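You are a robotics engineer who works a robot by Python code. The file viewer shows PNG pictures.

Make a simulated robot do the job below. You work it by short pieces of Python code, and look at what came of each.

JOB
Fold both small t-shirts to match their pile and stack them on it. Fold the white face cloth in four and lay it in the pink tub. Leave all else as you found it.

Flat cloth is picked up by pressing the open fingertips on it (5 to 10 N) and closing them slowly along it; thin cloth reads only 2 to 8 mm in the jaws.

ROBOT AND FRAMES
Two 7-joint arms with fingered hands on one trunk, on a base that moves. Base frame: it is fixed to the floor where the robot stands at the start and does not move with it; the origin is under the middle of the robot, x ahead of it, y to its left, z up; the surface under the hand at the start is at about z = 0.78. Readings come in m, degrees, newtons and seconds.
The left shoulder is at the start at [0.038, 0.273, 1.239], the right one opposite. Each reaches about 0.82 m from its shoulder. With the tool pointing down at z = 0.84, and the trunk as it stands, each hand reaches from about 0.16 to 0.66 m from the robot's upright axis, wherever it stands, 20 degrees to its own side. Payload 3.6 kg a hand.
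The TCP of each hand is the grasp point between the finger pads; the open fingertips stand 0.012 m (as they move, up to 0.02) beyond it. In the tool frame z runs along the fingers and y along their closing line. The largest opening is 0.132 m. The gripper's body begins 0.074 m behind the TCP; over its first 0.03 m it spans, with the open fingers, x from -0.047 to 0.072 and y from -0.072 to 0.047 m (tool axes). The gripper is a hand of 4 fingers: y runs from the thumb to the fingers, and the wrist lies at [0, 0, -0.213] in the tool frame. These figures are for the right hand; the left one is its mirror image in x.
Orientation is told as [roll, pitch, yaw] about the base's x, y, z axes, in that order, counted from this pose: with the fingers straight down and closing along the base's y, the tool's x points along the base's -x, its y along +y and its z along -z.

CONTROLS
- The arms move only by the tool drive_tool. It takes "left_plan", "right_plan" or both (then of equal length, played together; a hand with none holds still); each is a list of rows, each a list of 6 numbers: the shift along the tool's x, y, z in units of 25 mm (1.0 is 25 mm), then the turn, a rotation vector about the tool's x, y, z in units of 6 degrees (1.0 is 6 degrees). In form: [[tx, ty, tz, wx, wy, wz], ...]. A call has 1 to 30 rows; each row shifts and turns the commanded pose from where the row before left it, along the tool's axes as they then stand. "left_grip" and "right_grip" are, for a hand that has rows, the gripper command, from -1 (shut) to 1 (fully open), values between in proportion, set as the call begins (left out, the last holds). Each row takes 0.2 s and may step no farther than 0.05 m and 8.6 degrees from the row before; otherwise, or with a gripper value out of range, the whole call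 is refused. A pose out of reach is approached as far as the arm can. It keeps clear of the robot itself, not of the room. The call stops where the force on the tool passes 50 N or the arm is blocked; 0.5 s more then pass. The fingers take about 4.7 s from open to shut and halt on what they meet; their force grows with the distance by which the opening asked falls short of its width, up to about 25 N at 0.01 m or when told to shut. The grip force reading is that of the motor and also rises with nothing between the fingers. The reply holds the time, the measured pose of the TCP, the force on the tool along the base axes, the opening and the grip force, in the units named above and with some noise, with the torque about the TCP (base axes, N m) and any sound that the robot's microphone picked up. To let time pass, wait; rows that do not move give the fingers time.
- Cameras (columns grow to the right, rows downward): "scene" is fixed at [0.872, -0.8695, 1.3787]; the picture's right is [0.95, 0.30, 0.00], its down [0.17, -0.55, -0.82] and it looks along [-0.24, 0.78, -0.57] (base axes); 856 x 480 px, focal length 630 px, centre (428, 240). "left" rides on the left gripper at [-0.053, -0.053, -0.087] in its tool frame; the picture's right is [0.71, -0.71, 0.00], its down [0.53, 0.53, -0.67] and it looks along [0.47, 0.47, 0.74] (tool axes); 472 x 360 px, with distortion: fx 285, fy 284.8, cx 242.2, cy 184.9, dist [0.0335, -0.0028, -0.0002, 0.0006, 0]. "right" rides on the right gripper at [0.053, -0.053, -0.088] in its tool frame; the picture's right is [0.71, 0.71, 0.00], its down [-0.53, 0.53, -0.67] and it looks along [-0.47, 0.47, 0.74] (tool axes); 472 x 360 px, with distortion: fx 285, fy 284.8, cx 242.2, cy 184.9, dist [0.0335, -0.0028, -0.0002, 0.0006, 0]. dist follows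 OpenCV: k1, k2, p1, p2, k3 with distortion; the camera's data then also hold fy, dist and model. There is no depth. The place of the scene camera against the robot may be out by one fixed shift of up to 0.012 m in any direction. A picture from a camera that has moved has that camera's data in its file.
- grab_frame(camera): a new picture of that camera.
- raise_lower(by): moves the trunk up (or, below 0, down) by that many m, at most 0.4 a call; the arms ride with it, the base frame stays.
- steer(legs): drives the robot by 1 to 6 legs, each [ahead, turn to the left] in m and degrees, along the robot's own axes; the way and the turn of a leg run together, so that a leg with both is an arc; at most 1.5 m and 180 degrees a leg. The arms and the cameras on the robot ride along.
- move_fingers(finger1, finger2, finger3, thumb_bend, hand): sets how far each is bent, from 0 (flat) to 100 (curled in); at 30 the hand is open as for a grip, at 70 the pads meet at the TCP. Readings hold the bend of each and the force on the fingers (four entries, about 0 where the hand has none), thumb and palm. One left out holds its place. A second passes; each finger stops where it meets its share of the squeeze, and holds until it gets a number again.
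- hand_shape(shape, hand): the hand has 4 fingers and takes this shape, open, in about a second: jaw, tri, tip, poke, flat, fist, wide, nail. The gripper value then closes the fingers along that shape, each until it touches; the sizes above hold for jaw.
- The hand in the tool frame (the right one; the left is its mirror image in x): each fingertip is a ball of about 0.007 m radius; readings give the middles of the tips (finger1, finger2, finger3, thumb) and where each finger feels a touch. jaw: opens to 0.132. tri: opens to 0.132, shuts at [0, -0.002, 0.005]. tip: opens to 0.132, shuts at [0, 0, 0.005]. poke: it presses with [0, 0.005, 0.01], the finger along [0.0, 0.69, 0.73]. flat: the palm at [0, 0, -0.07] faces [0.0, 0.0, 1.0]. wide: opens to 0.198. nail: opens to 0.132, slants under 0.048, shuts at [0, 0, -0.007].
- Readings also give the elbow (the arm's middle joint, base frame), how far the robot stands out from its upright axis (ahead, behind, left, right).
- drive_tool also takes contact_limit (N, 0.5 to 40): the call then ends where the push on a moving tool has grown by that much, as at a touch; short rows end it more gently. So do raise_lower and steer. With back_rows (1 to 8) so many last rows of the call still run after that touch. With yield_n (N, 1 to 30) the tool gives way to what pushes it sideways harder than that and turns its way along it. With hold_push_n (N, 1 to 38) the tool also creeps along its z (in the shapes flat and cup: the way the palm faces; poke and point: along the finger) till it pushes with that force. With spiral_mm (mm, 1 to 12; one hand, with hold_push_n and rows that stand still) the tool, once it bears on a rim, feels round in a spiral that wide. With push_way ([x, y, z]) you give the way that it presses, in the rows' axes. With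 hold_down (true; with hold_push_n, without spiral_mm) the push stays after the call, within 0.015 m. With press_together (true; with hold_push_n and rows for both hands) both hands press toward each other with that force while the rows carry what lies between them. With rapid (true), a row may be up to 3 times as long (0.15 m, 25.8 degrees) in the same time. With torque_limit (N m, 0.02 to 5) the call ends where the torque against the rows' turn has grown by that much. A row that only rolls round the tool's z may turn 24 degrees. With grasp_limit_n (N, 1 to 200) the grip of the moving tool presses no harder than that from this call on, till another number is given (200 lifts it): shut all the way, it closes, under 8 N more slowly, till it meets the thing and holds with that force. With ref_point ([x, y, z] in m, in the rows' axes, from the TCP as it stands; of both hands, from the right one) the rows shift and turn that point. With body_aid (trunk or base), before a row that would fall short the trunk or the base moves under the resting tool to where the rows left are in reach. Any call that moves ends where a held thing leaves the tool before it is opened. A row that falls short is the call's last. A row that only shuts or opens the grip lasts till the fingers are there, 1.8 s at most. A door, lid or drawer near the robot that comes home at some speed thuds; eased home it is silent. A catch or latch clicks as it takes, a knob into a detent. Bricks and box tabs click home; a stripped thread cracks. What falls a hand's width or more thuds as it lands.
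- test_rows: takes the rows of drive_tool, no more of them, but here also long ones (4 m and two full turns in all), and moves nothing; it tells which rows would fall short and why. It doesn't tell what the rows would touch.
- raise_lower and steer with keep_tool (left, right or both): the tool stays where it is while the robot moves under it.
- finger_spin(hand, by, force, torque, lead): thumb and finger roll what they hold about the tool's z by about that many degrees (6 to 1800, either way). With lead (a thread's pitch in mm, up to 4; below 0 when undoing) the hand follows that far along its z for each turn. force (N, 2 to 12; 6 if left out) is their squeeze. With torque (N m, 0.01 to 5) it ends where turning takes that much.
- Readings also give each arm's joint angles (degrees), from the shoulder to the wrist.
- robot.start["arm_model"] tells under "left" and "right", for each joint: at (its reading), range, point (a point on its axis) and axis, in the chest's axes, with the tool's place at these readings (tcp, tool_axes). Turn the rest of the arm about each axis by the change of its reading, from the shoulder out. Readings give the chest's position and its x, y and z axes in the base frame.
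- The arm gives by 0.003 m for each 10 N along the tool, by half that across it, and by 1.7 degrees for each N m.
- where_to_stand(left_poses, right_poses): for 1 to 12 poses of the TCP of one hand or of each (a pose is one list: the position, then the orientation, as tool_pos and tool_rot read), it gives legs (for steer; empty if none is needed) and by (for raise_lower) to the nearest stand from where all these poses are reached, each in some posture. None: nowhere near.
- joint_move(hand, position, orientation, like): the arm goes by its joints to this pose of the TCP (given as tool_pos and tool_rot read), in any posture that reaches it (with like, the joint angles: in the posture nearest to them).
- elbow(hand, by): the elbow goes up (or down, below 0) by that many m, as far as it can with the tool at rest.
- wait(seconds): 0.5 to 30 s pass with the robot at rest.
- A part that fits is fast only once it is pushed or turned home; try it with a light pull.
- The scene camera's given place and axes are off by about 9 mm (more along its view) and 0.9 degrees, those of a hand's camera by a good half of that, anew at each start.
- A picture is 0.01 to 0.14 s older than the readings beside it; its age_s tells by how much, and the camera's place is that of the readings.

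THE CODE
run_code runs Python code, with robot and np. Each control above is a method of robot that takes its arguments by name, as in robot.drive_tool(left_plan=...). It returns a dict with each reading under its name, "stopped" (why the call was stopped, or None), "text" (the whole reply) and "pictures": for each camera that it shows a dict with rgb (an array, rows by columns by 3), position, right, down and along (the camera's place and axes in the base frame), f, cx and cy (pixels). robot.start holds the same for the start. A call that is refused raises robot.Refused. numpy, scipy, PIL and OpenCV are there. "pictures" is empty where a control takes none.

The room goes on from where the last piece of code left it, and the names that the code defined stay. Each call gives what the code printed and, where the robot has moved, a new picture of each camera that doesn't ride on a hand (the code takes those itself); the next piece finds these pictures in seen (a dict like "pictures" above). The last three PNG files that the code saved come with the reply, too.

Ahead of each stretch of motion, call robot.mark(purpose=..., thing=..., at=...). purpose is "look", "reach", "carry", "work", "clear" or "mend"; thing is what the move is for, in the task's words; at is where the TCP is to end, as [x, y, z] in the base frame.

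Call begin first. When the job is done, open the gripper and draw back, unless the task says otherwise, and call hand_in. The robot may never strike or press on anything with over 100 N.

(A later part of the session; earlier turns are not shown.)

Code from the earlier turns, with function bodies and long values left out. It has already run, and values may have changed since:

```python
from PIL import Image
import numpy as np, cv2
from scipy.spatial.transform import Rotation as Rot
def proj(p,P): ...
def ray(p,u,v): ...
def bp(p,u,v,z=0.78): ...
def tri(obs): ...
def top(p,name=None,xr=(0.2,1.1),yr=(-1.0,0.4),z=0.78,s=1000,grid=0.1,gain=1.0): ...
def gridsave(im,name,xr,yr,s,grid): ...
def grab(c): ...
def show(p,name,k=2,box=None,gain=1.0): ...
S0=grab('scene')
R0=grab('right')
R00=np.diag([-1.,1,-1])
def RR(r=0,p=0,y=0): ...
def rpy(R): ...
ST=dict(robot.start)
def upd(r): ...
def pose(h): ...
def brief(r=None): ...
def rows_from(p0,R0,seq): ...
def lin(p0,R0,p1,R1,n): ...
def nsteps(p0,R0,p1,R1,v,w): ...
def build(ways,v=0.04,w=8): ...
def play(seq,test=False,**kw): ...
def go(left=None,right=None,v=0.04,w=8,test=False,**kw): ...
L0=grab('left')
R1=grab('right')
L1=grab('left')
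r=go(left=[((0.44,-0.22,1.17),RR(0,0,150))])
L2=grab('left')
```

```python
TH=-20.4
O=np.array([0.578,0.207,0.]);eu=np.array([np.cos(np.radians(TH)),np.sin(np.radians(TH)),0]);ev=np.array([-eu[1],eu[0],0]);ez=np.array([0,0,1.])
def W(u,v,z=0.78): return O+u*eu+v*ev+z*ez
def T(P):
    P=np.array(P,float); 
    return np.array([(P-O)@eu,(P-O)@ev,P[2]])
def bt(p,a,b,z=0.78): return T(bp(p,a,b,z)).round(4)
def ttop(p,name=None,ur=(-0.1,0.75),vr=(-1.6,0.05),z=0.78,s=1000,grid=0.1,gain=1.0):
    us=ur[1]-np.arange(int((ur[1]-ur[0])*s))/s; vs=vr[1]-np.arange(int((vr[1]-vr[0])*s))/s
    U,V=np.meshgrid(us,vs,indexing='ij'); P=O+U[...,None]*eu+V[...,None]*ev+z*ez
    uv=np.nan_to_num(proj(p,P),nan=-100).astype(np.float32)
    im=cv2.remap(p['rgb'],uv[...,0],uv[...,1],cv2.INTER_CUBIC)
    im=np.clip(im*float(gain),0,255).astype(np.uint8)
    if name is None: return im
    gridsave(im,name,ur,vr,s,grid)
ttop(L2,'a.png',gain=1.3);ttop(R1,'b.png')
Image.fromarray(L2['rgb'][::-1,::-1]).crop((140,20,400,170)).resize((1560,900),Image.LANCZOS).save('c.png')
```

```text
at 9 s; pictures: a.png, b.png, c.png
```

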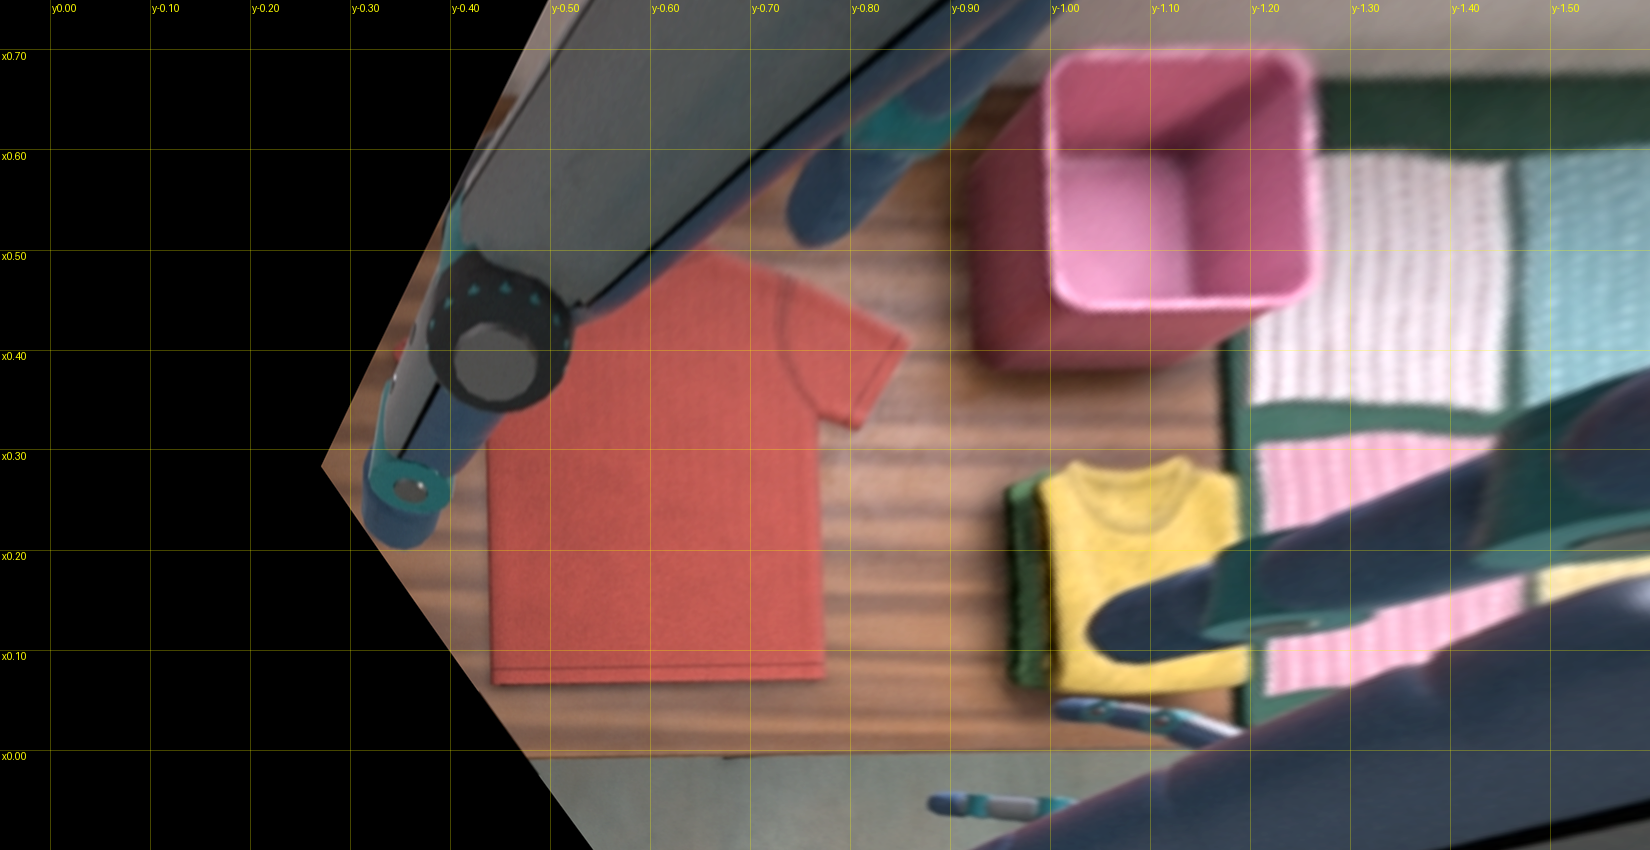

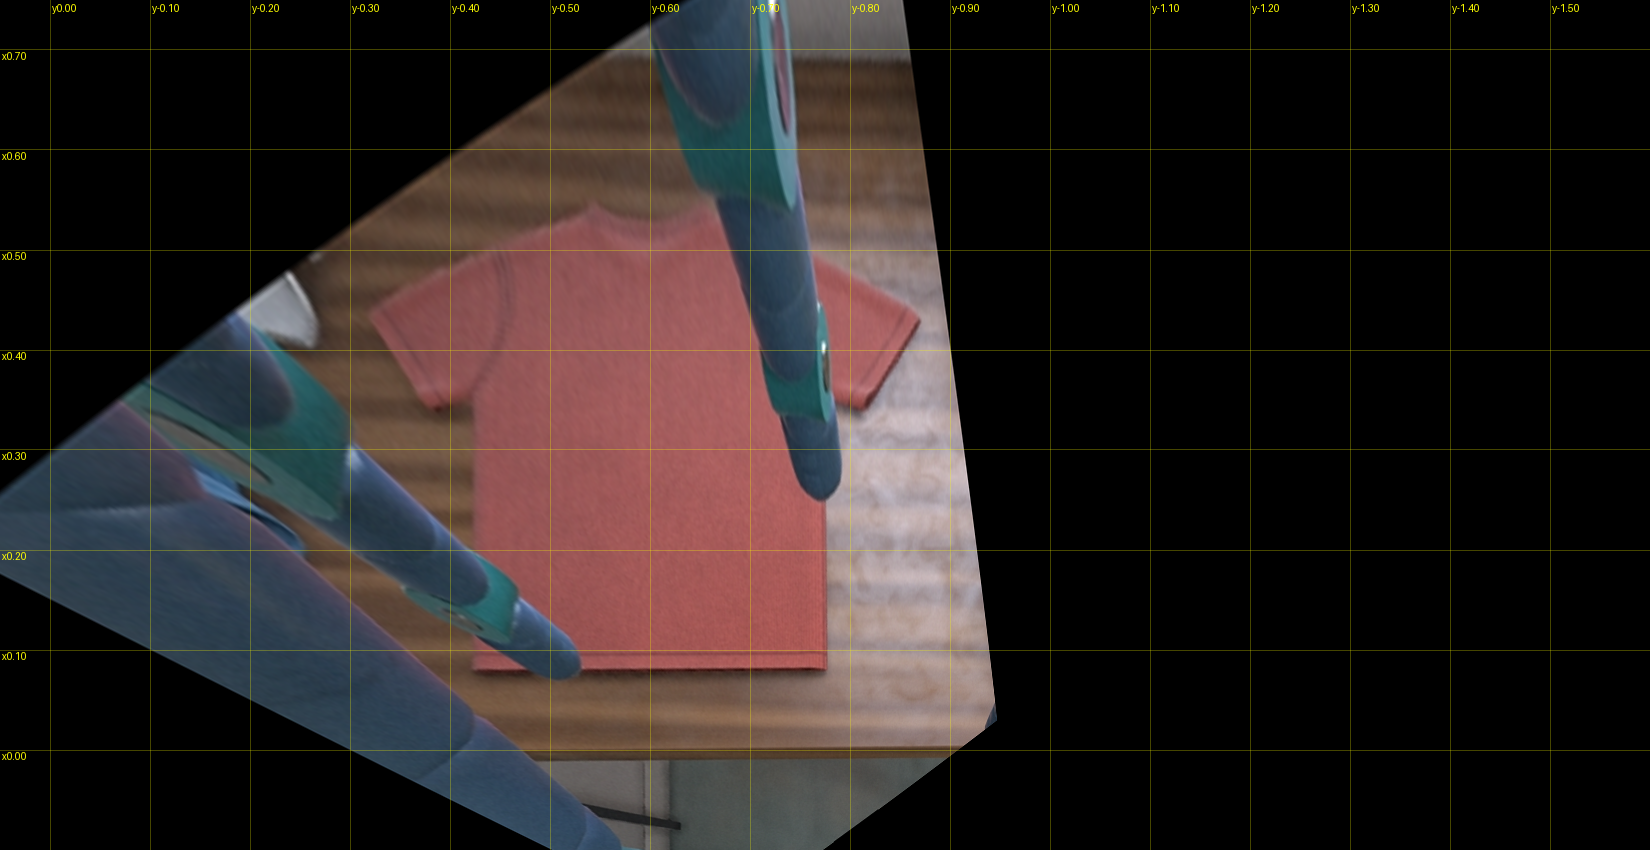

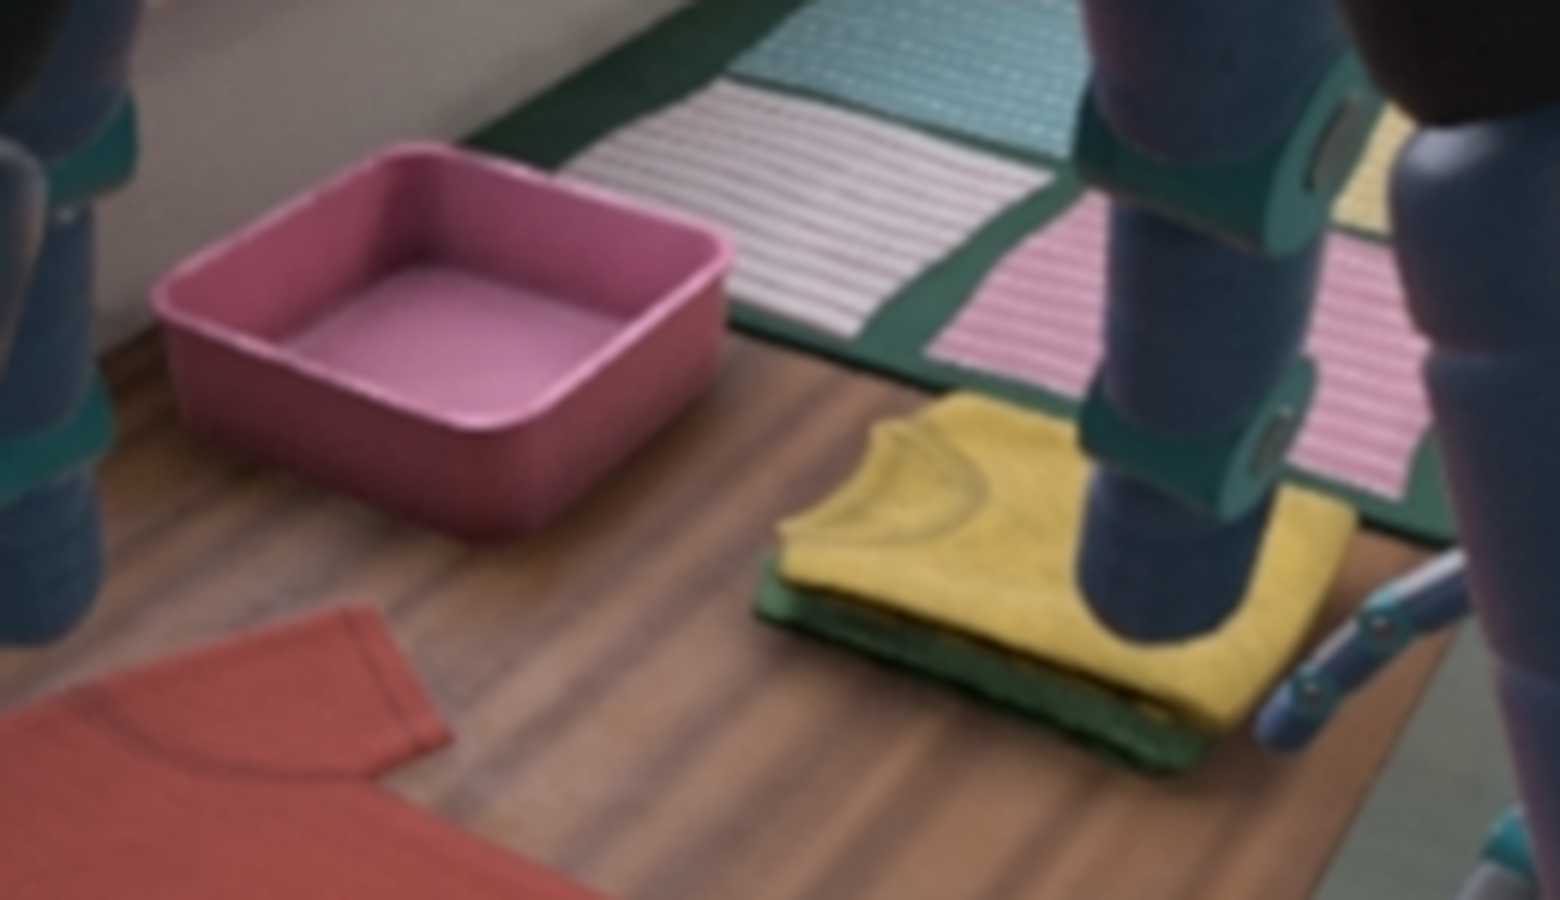

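```python
import time
from scipy.optimize import least_squares
AM=robot.start['arm_model']
def rotm(ax,a):
    K=np.array([[0,-ax[2],ax[1]],[ax[2],0,-ax[0]],[-ax[1],ax[0],0]]);return np.eye(3)+np.sin(a)*K+(1-np.cos(a))*K@K
def fk(h,q):
    m=AM[h];R=np.eye(3);t=np.zeros(3);pts=[];axs=[]
    for i in range(7):
        ax=np.array(m['axis'][i]);ax=ax/np.linalg.norm(ax);p=np.array(m['point'][i])
        pts.append(R@p+t);axs.append(R@ax)
        Ri=rotm(ax,np.radians(q[i]-m['at'][i])); t=R@(p-Ri@p)+t; R=R@Ri
    return R@np.array(m['tcp'])+t,R@np.array(m['tool_axes']).T,np.array(pts),np.array(axs)
def chest():
    return np.array(ST['chest position']),np.array(ST['chest axes']).T
c,C=chest()
for h in ['left','right']:
    p,R,pts,_=fk(h,ST[h+'_joint angles']);print(h,(C@p+c).round(4),ST[h+'_tool_pos'],rpy(C@R).round(1),(C@pts[3]+c).round(3),ST[h+'_elbow'])
def Rz(a): return rotm([0,0,1],np.radians(a))
def stand(u,v,hd,dz=0):
    Cc=Rz(TH+hd); return W(u,v,1.2065+dz)+Cc@[0.007,0,0],Cc
def ik(h,p,R,ch=None,q0=None,freeyaw=False):
    c,C=ch if ch is not None else chest()
    pl=C.T@(np.array(p)-c);Rl=C.T@R
    rg=np.array(AM[h]['range'],float)+[3,-3]
    if q0 is None: q0=[60,40,-40 if h=='right' else 40,80,-60 if h=='right' else 60,70,0]
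    q0=np.clip(q0,rg[:,0]+.1,rg[:,1]-.1)
    def f(q):
        pp,Rr,_,_=fk(h,q)
        e=np.cross(Rr[:,2],Rl[:,2]) if freeyaw else Rot.from_matrix(Rr@Rl.T).as_rotvec()
        return np.r_[(pp-pl)*1000,e*300,(q-q0)*0.005]
    s=least_squares(f,q0,bounds=(rg[:,0],rg[:,1]),max_nfev=60)
    return s.x,np.linalg.norm(s.fun[:3]),np.degrees(np.linalg.norm(s.fun[3:6])/300),(C@fk(h,s.x)[2].T).T+c
# body size: anchor seen in S0 and L1, in robot frame
def inrobot(p,x,y,hd):
    q=dict(p);Rr=Rz(hd).T
    q['position']=Rr@(np.array(p['position'])-[x,y,0])
    for k in ['right','down','along']: q[k]=Rr@np.array(p[k])
    return q
S1=grab('scene')
a0=inrobot(S0,0.0009,0.0012,0.2);a1=inrobot(S1,0.0046,0.0213,-29.4);l1=inrobot(L1,0.0046,0.0213,-29.4);l0=inrobot(L0,0.0009,0.0012,0.2)
print(tri([(a0,91,372),(l1,175,70)]))
for z in [0.1,0.2,0.3]:
    print(z,[bp(l1,*uv,z).round(3) for uv in [(175,70),(218,58),(205,28),(112,102)]],[bp(l0,*uv,z).round(3) for uv in [(248,28),(300,112),(208,25)]],bp(a0,91,372,z).round(3))
show(S1,'a.png',k=3.5,box=(0,0,320,400),gain=1.4);show(S0,'b.png',k=3.5,box=(0,0,320,400),gain=1.4)
```

```text
left [ 0.4403 -0.2201  1.1723] [0.4414, -0.2204, 1.1704] [  0.4   0.3 150.3] [0.344 0.052 1.424] [0.344, 0.052, 1.4239]
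right [ 0.259  -0.5091  0.9479] [0.2596, -0.5096, 0.946] [  0.    0.5 -29.2] [-0.027 -0.539  1.148] [-0.028, -0.5392, 1.148]
(array([ 0.06442114, -0.18589149,  0.40830134]), [array([60.5,  4.9]), array([-18.3,  33.3])])
0.1 [array([ 0.057, -0.199,  0.1  ]), array([ 0.229, -0.217,  0.1  ]), array([ 0.227, -0.11 ,  0.1  ]), array([-0.251, -0.222,  0.1  ])] [array([0.154, 0.132, 0.1  ]), array([-0.202,  0.194,  0.1  ]), array([0.25 , 0.216, 0.1  ])] [-0.359 -0.     0.1  ]
0.2 [array([ 0.092, -0.173,  0.2  ]), array([ 0.249, -0.189,  0.2  ]), array([ 0.247, -0.092,  0.2  ]), array([-0.188, -0.194,  0.2  ])] [array([0.172, 0.117, 0.2  ]), array([-0.149,  0.172,  0.2  ]), array([0.259, 0.193, 0.2  ])] [-0.263 -0.069  0.2  ]
0.3 [array([ 0.127, -0.147,  0.3  ]), array([ 0.268, -0.162,  0.3  ]), array([ 0.267, -0.075,  0.3  ]), array([-0.126, -0.166,  0.3  ])] [array([0.19 , 0.101, 0.3  ]), array([-0.096,  0.151,  0.3  ]), array([0.268, 0.169, 0.3  ])] [-0.167 -0.137  0.3  ]
at 9 s; pictures: a.png, b.png
```

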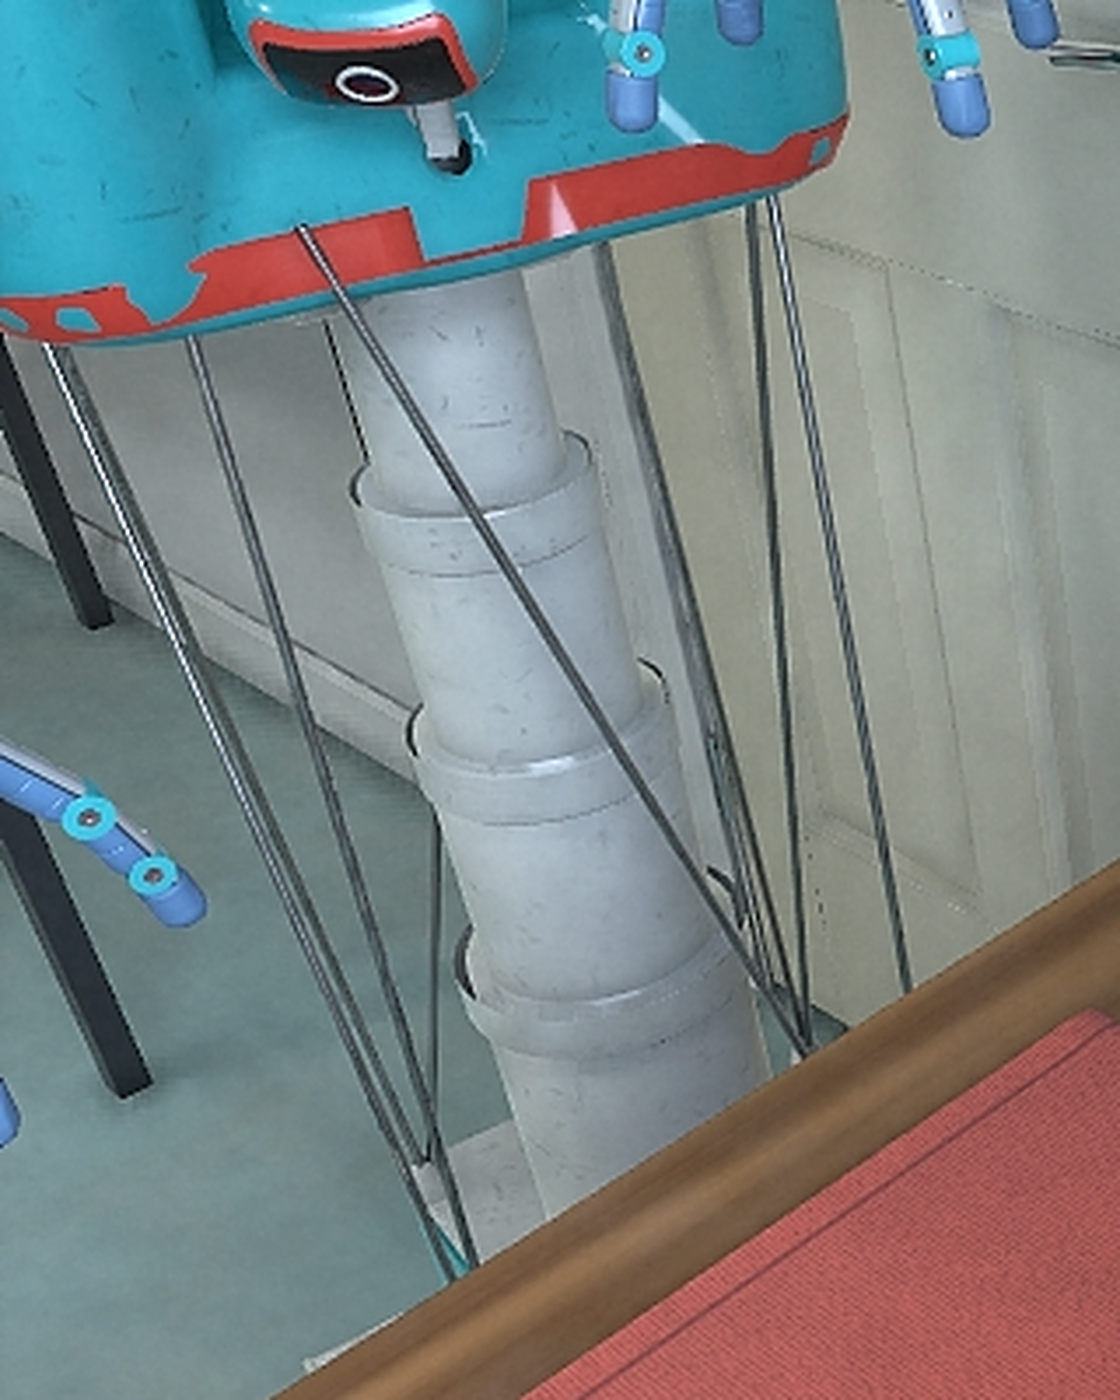

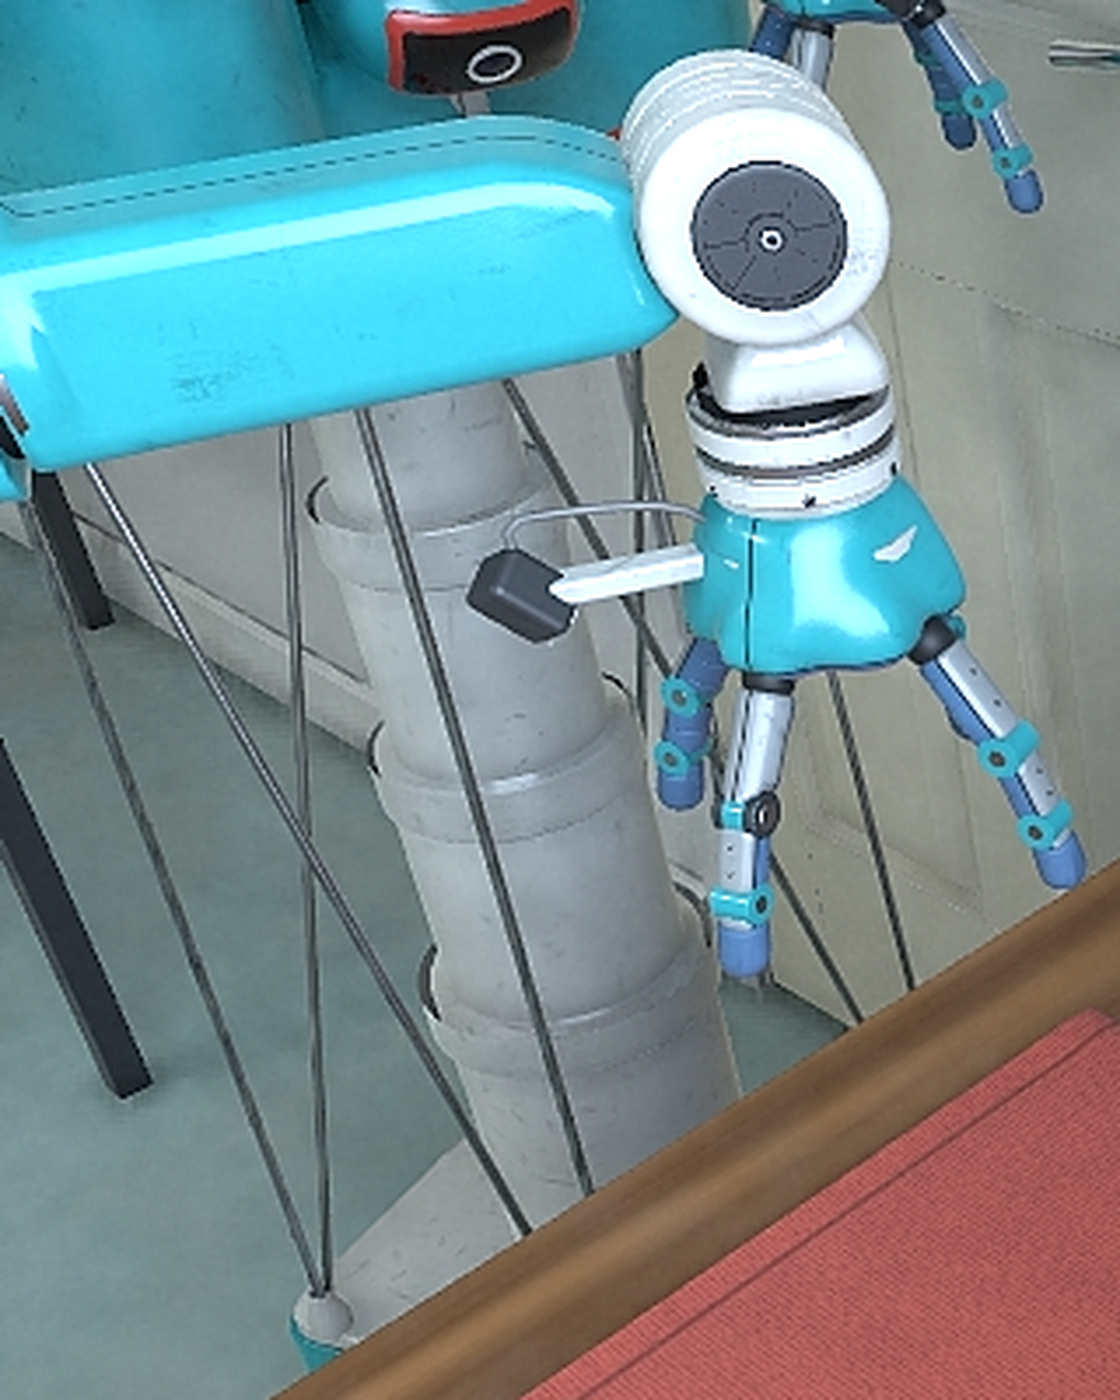

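```python
def TR(yaw=0,lean=0,dirn=0):
    # tool down with table-relative yaw; fingers tipped by 'lean' deg toward table direction dirn (0=+u, 90=+v)
    a=np.radians(dirn+TH); ax=np.array([np.sin(a),-np.cos(a),0])
    return rotm(ax,np.radians(lean))@RR(0,0,yaw+TH)
print(TR(0,20,0)[:,2],eu)
def basepose():
    x,y,h=ST['robot x, y, heading'];t=T([x,y,0]);return np.array([t[0],t[1],h-TH])
def simlegs(b,legs):
    u,v,h=b
    for d,a in legs:
        ar=np.radians(a);ch=d*(np.sinc(ar/2/np.pi));m=np.radians(h)+ar/2
        u+=ch*np.cos(m);v+=ch*np.sin(m);h+=a
    return np.array([u,v,h])
def biarc(tg,sg=(1,1)):
    b=basepose();D=np.hypot(tg[0]-b[0],tg[1]-b[1])
    def f(x):
        e=simlegs(b,[[x[0],x[1]],[x[2],x[3]]])-tg
        return np.r_[e[:2]*1000,e[2]*10,(abs(x[0])-abs(x[2]))*5]
    s=least_squares(f,[sg[0]*D/2,0,sg[1]*D/2,0]);x=s.x
    return [[round(float(x[0]),3),round(float(x[1]),1)],[round(float(x[2]),3),round(float(x[3]),1)]]
print(basepose())
vc=-0.603
for st in [(-0.21,-0.60,-25),(-0.21,-0.56,-25),(-0.21,-0.56,-32)]:
    ch=stand(*st);print(st,biarc(np.array(st)))
    for h,p,R in [('left',W(0.385,vc+0.23,0.795),TR(180)),('left',W(0.385,vc+0.09,0.93),TR(180,15,90)),('left',W(0.385,vc-0.05,0.81),TR(180,30,90)),('left',W(0.385,vc-0.05,0.81),TR(180,0,90)),
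              ('right',W(0.095,vc+0.155,0.795),TR(0)),('right',W(0.095,vc+0.025,0.81),TR(0,30,90))]:
        q,e,a,pts=ik(h,p,R,ch,ST[h+'_joint angles']);print(' ',h,q.round(0),round(e,1),round(a,1),'elbow',T(pts[3]).round(2))
```

```text
[ 0.32056932 -0.11921866 -0.93969262] [ 0.93728199 -0.34857205  0.        ]
[-0.47270766 -0.37392448 -9.        ]
(-0.21, -0.6, -25) [[-3.679, 203.4], [3.679, -219.4]]
  left [  86.   60. -139.   83.  -59.   30.  132.] 0.0 0.0 elbow [ 0.25 -0.29  1.25]
  left [ 110.   40. -144.   82.  -50.   53.  148.] 0.0 0.0 elbow [ 0.24 -0.42  1.34]
  left [  76.    0. -119.   11.  -71.   86.  142.] 17.8 2.4 elbow [ 0.17 -0.56  1.11]
  left [  91.   21. -139.   55.  -36.   44.  141.] 0.0 0.0 elbow [ 0.23 -0.5   1.21]
  right [  73.  -20.  -90.   67. -112.   70.  169.] 60.4 7.6 elbow [-0.01 -0.8   1.09]
  right [  50.    3.  -74.   85. -117.   65.  148.] 0.0 0.0 elbow [-0.06 -0.93  1.01]
(-0.21, -0.56, -25) [[-3.72, 224.4], [3.72, -240.4]]
  left [  90.   53. -144.   82.  -51.   28.  132.] 0.0 0.0 elbow [ 0.26 -0.29  1.25]
  left [ 109.   33. -144.   76.  -45.   55.  147.] 0.0 0.0 elbow [ 0.23 -0.42  1.33]
  left [  77.   -2. -118.   11.  -72.   85.  144.] 34.9 4.7 elbow [ 0.16 -0.53  1.11]
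  left [  88.   14. -137.   42.  -34.   50.  140.] 0.0 0.0 elbow [ 0.22 -0.48  1.19]
  right [  72.  -20.  -90.   65. -111.   72.  167.] 34.6 4.4 elbow [-0.01 -0.76  1.09]
  right [  61.   11.  -85.   89. -106.   53.  151.] 0.0 0.0 elbow [-0.04 -0.93  1.06]
(-0.21, -0.56, -32) [[-2.761, 235.3], [2.761, -258.3]]
  left [  88.   65. -144.   90.  -63.   25.  141.] 0.0 0.0 elbow [ 0.28 -0.28  1.26]
  left [ 110.   45. -144.   87.  -53.   53.  155.] 0.0 0.0 elbow [ 0.26 -0.41  1.34]
  left [  75.    4. -123.   11.  -65.   87.  144.] 13.6 1.8 elbow [ 0.18 -0.55  1.11]
  left [  92.   25. -140.   60.  -37.   41.  146.] 0.0 0.0 elbow [ 0.26 -0.49  1.22]
  right [  71.  -20.  -90.   69. -114.   72.  164.] 55.0 7.0 elbow [-0.04 -0.78  1.09]
  right [  64.    4.  -86.   82. -100.   53.  143.] 0.0 0.0 elbow [-0.06 -0.92  1.07]
at 9 s; pictures: none, as the robot has not moved
```

```python
RG={h:np.array(AM[h]['range'],float) for h in AM if h in('left','right')}
_AX={h:np.array(AM[h]['axis'])/np.linalg.norm(AM[h]['axis'],axis=1)[:,None] for h in RG}
def fkb(h,Q):
    m=AM[h];n=len(Q);R=np.tile(np.eye(3),(n,1,1));t=np.zeros((n,3));pts=[];axs=[]
    for i in range(7):
        ax=_AX[h][i];p=np.array(m['point'][i])
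        pts.append(R@p+t);axs.append(R@ax)
        K=np.array([[0,-ax[2],ax[1]],[ax[2],0,-ax[0]],[-ax[1],ax[0],0]]);a=np.radians(Q[:,i]-m['at'][i])[:,None,None]
        Ri=np.eye(3)+np.sin(a)*K+(1-np.cos(a))*(K@K)
        t=np.einsum('nij,nj->ni',R,p-Ri@p)+t;R=R@Ri
    return R@np.array(m['tcp'])+t,R@np.array(m['tool_axes']).T,np.stack(pts,1),np.stack(axs,1)
def ikb(h,P,Rs,Q0,it=40,mg=4):
    Q=Q0.copy();lo=RG[h][:,0]+mg;hi=RG[h][:,1]-mg
    for k in range(it):
        p,R,pts,axs=fkb(h,Q)
        e=np.c_[P-p,0.25*Rot.from_matrix(Rs@R.transpose(0,2,1)).as_rotvec()]
        J=np.concatenate([np.cross(axs,p[:,None]-pts),0.25*axs],2).transpose(0,2,1)
        g=np.einsum('nij,ni->nj',J,e)
        J=J*(~(((Q<=lo)&(g<0))|((Q>=hi)&(g>0))))[:,None,:]
        dq=np.einsum('nij,ni->nj',J,np.linalg.solve(J@J.transpose(0,2,1)+4e-4*np.eye(6),e[...,None])[...,0])
        dq=np.degrees(dq);dq*=np.minimum(1,20/np.maximum(np.abs(dq).max(1),1e-9))[:,None]
        Q=np.clip(Q+dq,lo,hi)
    p,R,pts,axs=fkb(h,Q)
    e=np.c_[P-p,0.25*Rot.from_matrix(Rs@R.transpose(0,2,1)).as_rotvec()]
    return Q,np.linalg.norm(e,axis=1),pts
SEED={'left':np.array([[54,60,-49,94,-102,94,100],[110,40,-125,80,-50,53,100],[80,40,-90,80,-80,70,0]],float),'right':np.array([[54,60,-49,94,-102,94,100],[110,40,-125,80,-50,53,100],[80,40,-90,80,-80,70,0]],float)}
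def reach(stands,targets):
    out=np.zeros((len(stands),len(targets)))
    chs=[stand(*s) for s in stands];cs=np.array([c for c,C in chs]);Cs=np.array([C for c,C in chs])
    for j,(h,p,R) in enumerate(targets):
        P=np.einsum('nji,nj->ni',Cs,p-cs);Rs=Cs.transpose(0,2,1)@R
        out[:,j]=np.min([ikb(h,P,Rs,np.tile(s,(len(stands),1)))[1] for s in SEED[h]],0)
    return out*1000
stands=[(-0.21,v,hd,dz) for v in np.arange(-0.68,-0.36,0.04) for hd in range(-45,16,10) for dz in [0,-0.08]]
tg=[('left',W(0.385,vc+0.23,0.795),TR(180)),('left',W(0.385,vc+0.09,0.93),TR(180,15,90)),('left',W(0.385,vc-0.05,0.81),TR(180,20,90)),
              ('right',W(0.095,vc+0.155,0.795),TR(0)),('right',W(0.095,vc+0.025,0.81),TR(0,30,90))]
t0=time.time();o=reach(stands,tg);print(time.time()-t0)
for i in np.argsort(o.max(1))[:15]: print(np.round(stands[i],2),o[i].round(0))
```

```text
0.6584048271179199
[ -0.21  -0.48 -35.    -0.08] [0. 0. 8. 4. 0.]
[ -0.21  -0.44 -45.    -0.08] [ 0.  0.  0. 11.  0.]
[ -0.21  -0.4  -45.    -0.08] [ 0.  0. 20.  0.  0.]
[ -0.21  -0.52 -25.    -0.08] [ 0.  0. 23.  0.  0.]
[ -0.21  -0.48 -35.     0.  ] [ 0.  0. 26. 20.  0.]
[ -0.21  -0.56 -25.    -0.08] [ 0.  0.  2. 26.  0.]
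[ -0.21  -0.6  -15.    -0.08] [ 0.  0. 19. 27.  0.]
[ -0.21  -0.44 -35.    -0.08] [ 0.  0. 31.  0.  0.]
[-0.21 -0.64 -5.   -0.08] [ 0.  0. 36. 28.  0.]
[ -0.21  -0.4  -45.     0.  ] [ 0.  0. 37.  5.  0.]
[ -0.21  -0.56 -15.    -0.08] [ 0.  0. 38.  5.  0.]
[ -0.21  -0.52 -25.     0.  ] [ 0.  0. 41. 14.  0.]
[ -0.21  -0.44 -45.     0.  ] [ 0.  0. 12. 42.  0.]
[ -0.21  -0.52 -35.    -0.08] [ 0.  0.  0. 43.  0.]
[ -0.21  -0.48 -25.    -0.08] [ 0.  0. 45.  0.  0.]
at 9 s; pictures: none, as the robot has not moved
```

```python
def PL(p,R): return [float(x) for x in np.r_[p,rpy(R)]]
def wts(tg):
    kw={}
    for h,p,R in tg: kw.setdefault(h+'_poses',[]).append(PL(p,R))
    r=robot.where_to_stand(**kw);print(r['text'])
    if r.get('legs') is not None: print(simlegs(basepose(),r['legs']))
    return r
tg=[('left',W(0.38,vc+0.225,0.795),TR(180)),('left',W(0.38,vc+0.09,0.93),TR(180,10,30)),('left',W(0.38,vc-0.045,0.82),TR(180,15,45)),
              ('right',W(0.095,vc+0.15,0.795),TR(0)),('right',W(0.095,vc+0.03,0.81),TR(0,20,90))]
r=wts(tg);print({k:v for k,v in r.items() if k not in('pictures','text')})
stands=[(u,v,hd,dz) for u in [-0.19,-0.22,-0.26] for v in np.arange(-0.68,-0.36,0.04) for hd in range(-45,16,5) for dz in [0,-0.08]]
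o=reach(stands,tg)
for i in np.argsort(o.max(1))[:45]: print(np.round(stands[i],2),o[i].round(0))
```

```text
legs: [[0.0, 11.3], [0.3824, 0.0], [0.0, -41.3]]
by: -0.1
[ -0.09061573  -0.35857808 -39.        ]
{'stopped': None, 'legs': [[0.0, 11.3], [0.3824, 0.0], [0.0, -41.3]], 'by': -0.1}
[ -0.22  -0.48 -30.    -0.08] [0. 0. 0. 0. 0.]
[ -0.19  -0.48 -25.    -0.08] [0. 0. 0. 0. 0.]
[ -0.19  -0.52 -20.    -0.08] [0. 0. 0. 0. 0.]
[ -0.22  -0.52 -25.    -0.08] [0. 0. 0. 0. 0.]
[ -0.22  -0.44 -35.    -0.08] [0. 0. 0. 0. 0.]
[ -0.22  -0.44 -40.    -0.08] [0. 0. 0. 0. 0.]
[ -0.19  -0.48 -30.    -0.08] [0. 0. 0. 0. 0.]
[ -0.19  -0.44 -35.    -0.08] [0. 0. 0. 0. 0.]
[ -0.19  -0.44 -30.    -0.08] [0. 0. 0. 0. 0.]
[ -0.19  -0.48 -30.     0.  ] [0. 0. 0. 0. 0.]
[ -0.19  -0.52 -25.    -0.08] [0. 0. 0. 0. 0.]
[ -0.22  -0.4  -40.    -0.08] [0. 0. 0. 0. 0.]
[ -0.19  -0.44 -35.     0.  ] [0. 0. 0. 0. 0.]
[ -0.19  -0.56 -10.    -0.08] [0. 0. 0. 0. 0.]
[ -0.22  -0.52 -20.    -0.08] [0. 0. 0. 0. 0.]
[ -0.19  -0.52 -20.     0.  ] [0. 0. 0. 0. 0.]
[ -0.22  -0.56 -15.    -0.08] [0. 0. 0. 0. 0.]
[ -0.19  -0.4  -35.    -0.08] [0. 0. 0. 0. 0.]
[ -0.19  -0.52 -15.    -0.08] [0. 0. 1. 0. 0.]
[ -0.22  -0.36 -45.    -0.08] [0. 0. 1. 0. 0.]
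[ -0.22  -0.48 -25.    -0.08] [0. 0. 3. 0. 0.]
[ -0.22  -0.48 -35.    -0.08] [0. 0. 0. 4. 0.]
[ -0.22  -0.48 -30.     0.  ] [0. 0. 2. 4. 0.]
[ -0.19  -0.48 -35.    -0.08] [0. 4. 0. 0. 0.]
[ -0.19  -0.48 -25.     0.  ] [0. 0. 5. 0. 0.]
[ -0.19  -0.4  -45.     0.  ] [0. 5. 0. 0. 0.]
[ -0.19  -0.4  -40.    -0.08] [0. 5. 0. 0. 0.]
[ -0.19  -0.52 -25.     0.  ] [0. 0. 0. 6. 0.]
[ -0.26  -0.48 -30.    -0.08] [0. 0. 6. 0. 0.]
[ -0.19  -0.56 -15.     0.  ] [0. 0. 0. 6. 0.]
[ -0.19  -0.48 -20.    -0.08] [0. 0. 6. 0. 0.]
[ -0.22  -0.44 -35.     0.  ] [0. 0. 6. 0. 0.]
[ -0.22  -0.4  -45.    -0.08] [0. 6. 0. 0. 0.]
[ -0.22  -0.4  -45.     0.  ] [0. 1. 0. 7. 0.]
[ -0.19  -0.52 -30.    -0.08] [0. 0. 0. 7. 0.]
[ -0.19  -0.36 -40.    -0.08] [0. 0. 7. 0. 0.]
[ -0.26  -0.52 -25.    -0.08] [0. 0. 4. 8. 0.]
[ -0.19  -0.4  -40.     0.  ] [0. 8. 0. 0. 0.]
[ -0.22  -0.44 -30.    -0.08] [0. 0. 8. 0. 0.]
[ -0.22  -0.56 -20.    -0.08] [0. 0. 0. 9. 0.]
[ -0.19  -0.36 -45.     0.  ] [0. 9. 5. 0. 0.]
[ -0.26  -0.44 -35.    -0.08] [0. 0. 9. 0. 0.]
[ -0.26  -0.4  -45.    -0.08] [ 0.  0.  0. 10.  0.]
[ -0.19  -0.44 -40.     0.  ] [ 0. 10.  0.  0.  0.]
[ -0.19  -0.44 -30.     0.  ] [ 0.  0. 10.  0.  0.]
at 9 s; pictures: scene
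```

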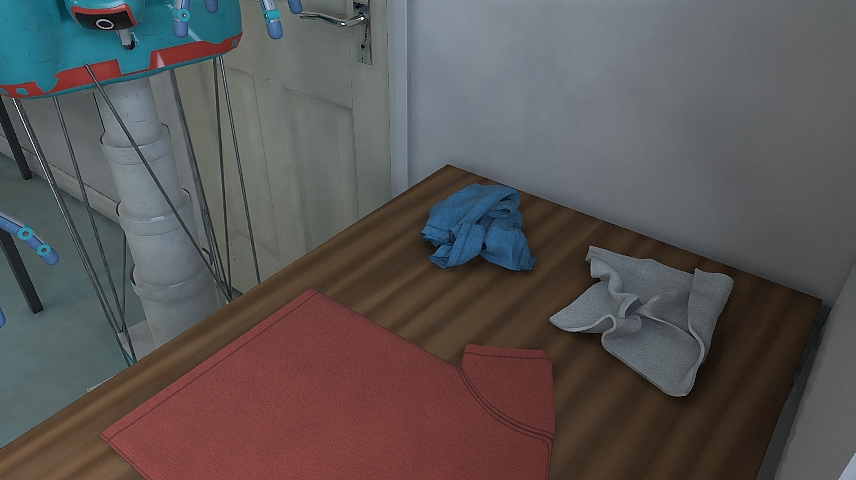

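```python
def biarc(tg,sg=(1,1)):
    b=basepose();tg=np.array(tg,float);D=np.hypot(tg[0]-b[0],tg[1]-b[1])
    dirn=np.degrees(np.arctan2(tg[1]-b[1],tg[0]-b[0]))
    if sg[0]<0: dirn=(dirn+360)%360-180
    mid=2*dirn-(b[2]+tg[2])/2
    def f(x):
        e=simlegs(b,[[x[0],x[1]],[x[2],x[3]]])-tg
        return np.r_[e[:2]*1000,e[2]*10,(abs(x[0])-abs(x[2]))*5]
    s=least_squares(f,[sg[0]*D/2,mid-b[2],sg[1]*D/2,tg[2]-mid],x_scale=[.01,1,.01,1]);x=s.x
    return [[round(float(x[0]),3),round(float(x[1]),1)],[round(float(x[2]),3),round(float(x[3]),1)]]
legs=biarc((-0.22,-0.57,-13));print(legs,simlegs(basepose(),legs[:1]),simlegs(basepose(),legs))
assert abs(legs[0][0])<0.3 and abs(legs[0][1])<70
robot.mark(purpose='reach',thing='red t-shirt',at=[float(x) for x in W(0.38,vc+0.225,0.8)])
r=upd(robot.steer(legs=legs));brief(r);print(basepose())
L3=grab('left');R3=grab('right');show(L3,'a.png');show(R3,'b.png');ttop(L3,'c.png',vr=(-1.3,-0.2),z=0.785,gain=1.3)
```

```text
[[0.166, -55.6], [0.166, 51.6]] [ -0.34494061  -0.46950644 -64.6       ] [ -0.21989837  -0.57004299 -13.        ]
left [0.5919, -0.5275, 1.1702] [0.3, 0.3, 147.1] F [-0.3, 0.0, -0.1] gap 0.1318 gf 0.1 j [133.7, 17.5, -125.2, 59.8, -24.5, 76.4, 133.5] el [0.5121, -0.2491, 1.4251]
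right [0.3935, -0.8054, 0.9465] [0.1, 0.5, -32.8] F [0.2, -0.2, 0.0] gap 0.1318 gf 0.0 j [53.8, 60.2, -48.6, 94.5, -102.0, 94.1, 130.6] el [0.1048, -0.8171, 1.1479]
t 14.6 base [0.1744, -0.2559, -33.3] out [0.58, 0.26, 0.35, 0.58] chest [0.1781, -0.2606, 1.2063]
[ -0.21693301  -0.57455151 -12.9       ]
at 15 s; pictures: scene, a.png, b.png, c.png
```

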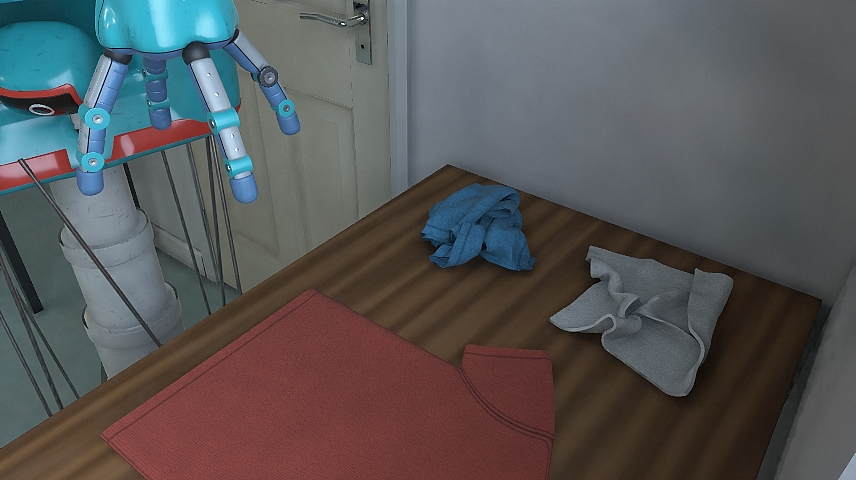

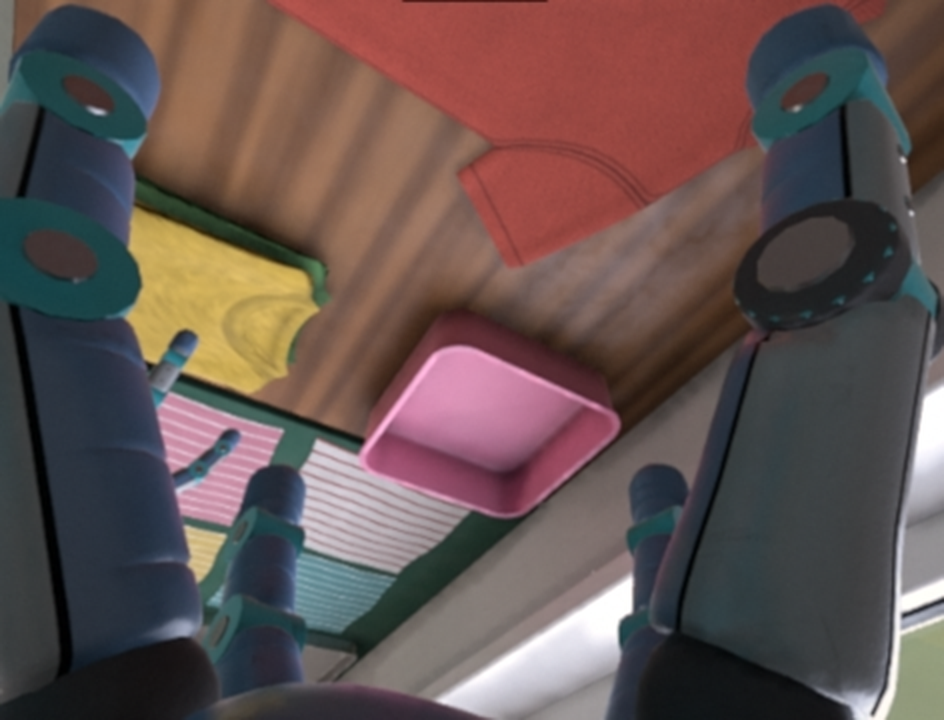

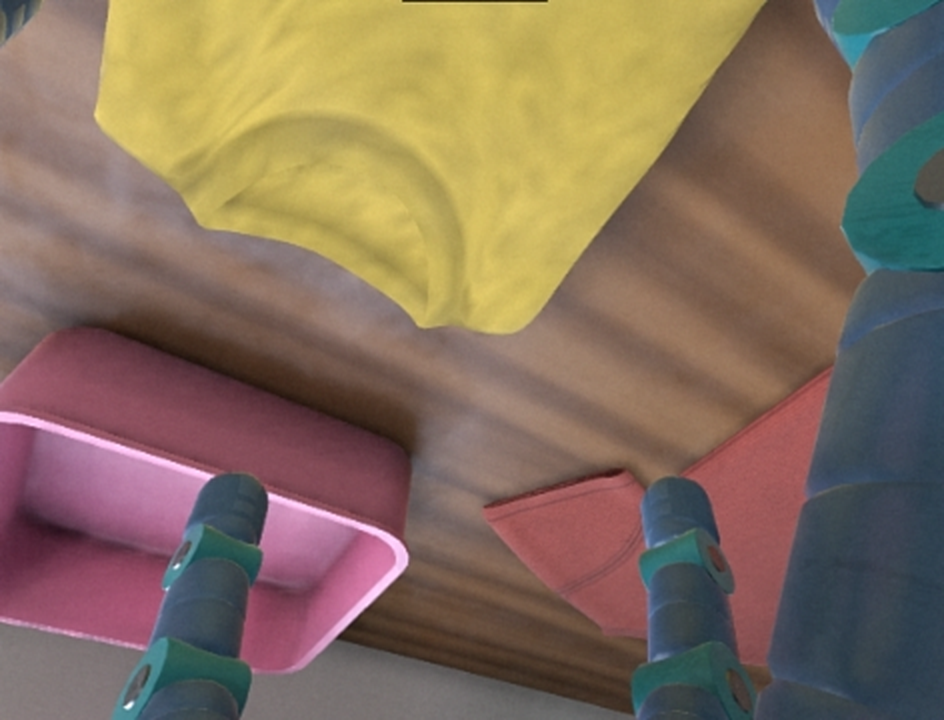

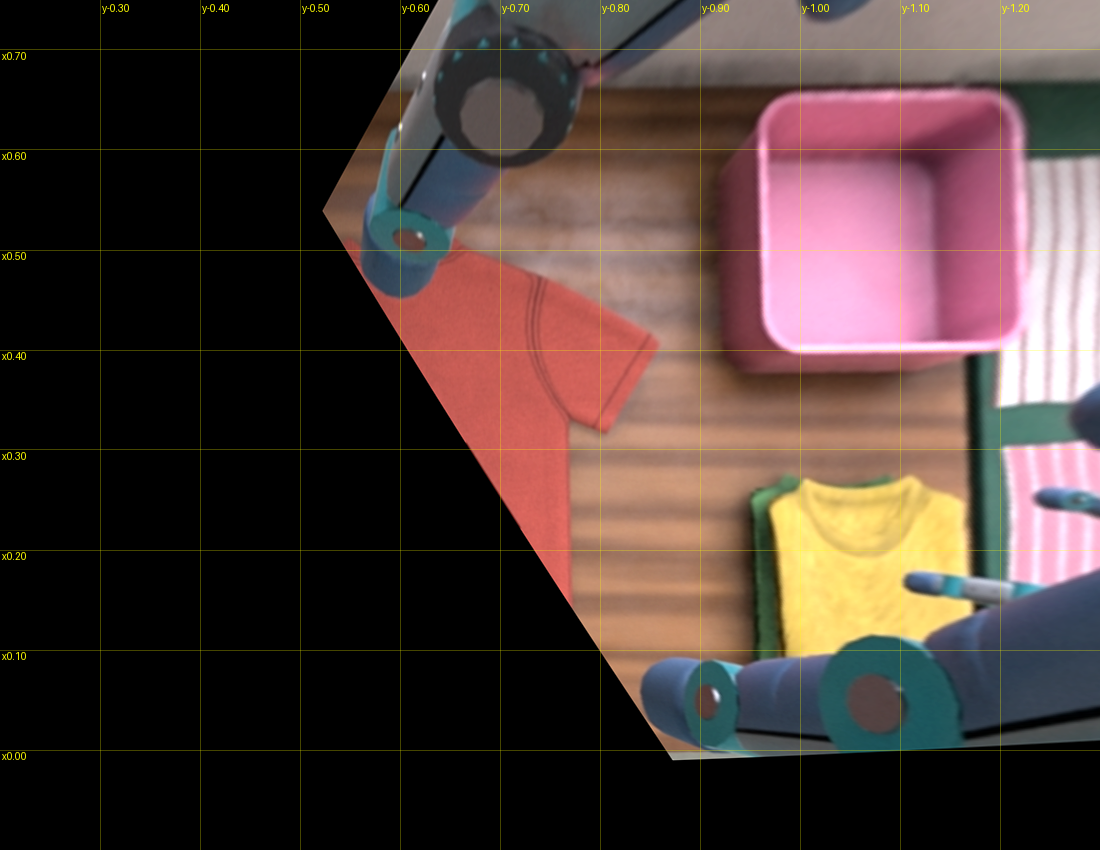

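```python
def tt(obs):
    X,e=tri(obs);return T(X).round(3),[list(x) for x in e]
print('collarL',tt([(R3,209.5,163),(L3,160,154),(L2,202,251)]))
print('collarR',tt([(R3,100,113),(L3,145,188),(L2,186,269)]))
print('cornerR',tt([(R3,47.5,58),(L3,124,196.5),(L2,172,274)]))
print('sleeve tip',tt([(R3,241.5,253),(L3,255,133.5),(L2,271.5,239),(R1,20,273)]))
print('sleeve low',tt([(R3,311.5,234.5),(L3,228.5,87),(L2,256.5,216.5),(R1,72,258)]))
print('hemR',tt([(L2,174,162.5),(R1,177.5,156),(S0,101,435)]))
print('hemL',tt([(L2,272,13.5),(R0,305,136),(S0,313,288),(R1,378,263)]))
ttop(R3,'a.png',ur=(0,0.45),vr=(-1.25,-0.8),z=0.825,s=2000,grid=0.05)
ttop(L2,'b.png',ur=(0,0.45),vr=(-1.25,-0.8),z=0.825,s=2000,grid=0.05)
ttop(L3,'c.png',ur=(0,0.45),vr=(-1.25,-0.8),z=0.825,s=2000,grid=0.05)
```

```text
collarL (array([ 0.273, -0.986,  0.807]), [[np.float64(3.7), np.float64(-4.5)], [np.float64(1.0), np.float64(1.1)], [np.float64(0.5), np.float64(1.1)]])
collarR (array([ 0.279, -1.091,  0.807]), [[np.float64(3.1), np.float64(-2.8)], [np.float64(0.5), np.float64(0.9)], [np.float64(0.1), np.float64(0.5)]])
cornerR (array([ 0.251, -1.132,  0.813]), [[np.float64(4.7), np.float64(-1.5)], [np.float64(2.0), np.float64(0.9)], [np.float64(-1.2), np.float64(0.5)]])
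sleeve tip (array([ 0.413, -0.862,  0.784]), [[np.float64(1.1), np.float64(-2.4)], [np.float64(0.9), np.float64(2.3)], [np.float64(-0.7), np.float64(2.0)], [np.float64(5.7), np.float64(-1.5)]])
sleeve low (array([ 0.321, -0.808,  0.788]), [[np.float64(0.9), np.float64(-2.9)], [np.float64(0.8), np.float64(2.7)], [np.float64(-0.3), np.float64(2.3)], [np.float64(6.1), np.float64(-1.1)]])
hemR (array([ 0.076, -0.773,  0.784]), [[np.float64(0.0), np.float64(0.9)], [np.float64(3.2), np.float64(0.4)], [np.float64(-1.2), np.float64(1.7)]])
hemL (array([ 0.072, -0.441,  0.786]), [[np.float64(3.1), np.float64(2.1)], [np.float64(2.7), np.float64(2.5)], [np.float64(-2.0), np.float64(-0.7)], [np.float64(-1.2), np.float64(-3.0)]])
at 15 s; pictures: a.png, b.png, c.png
```

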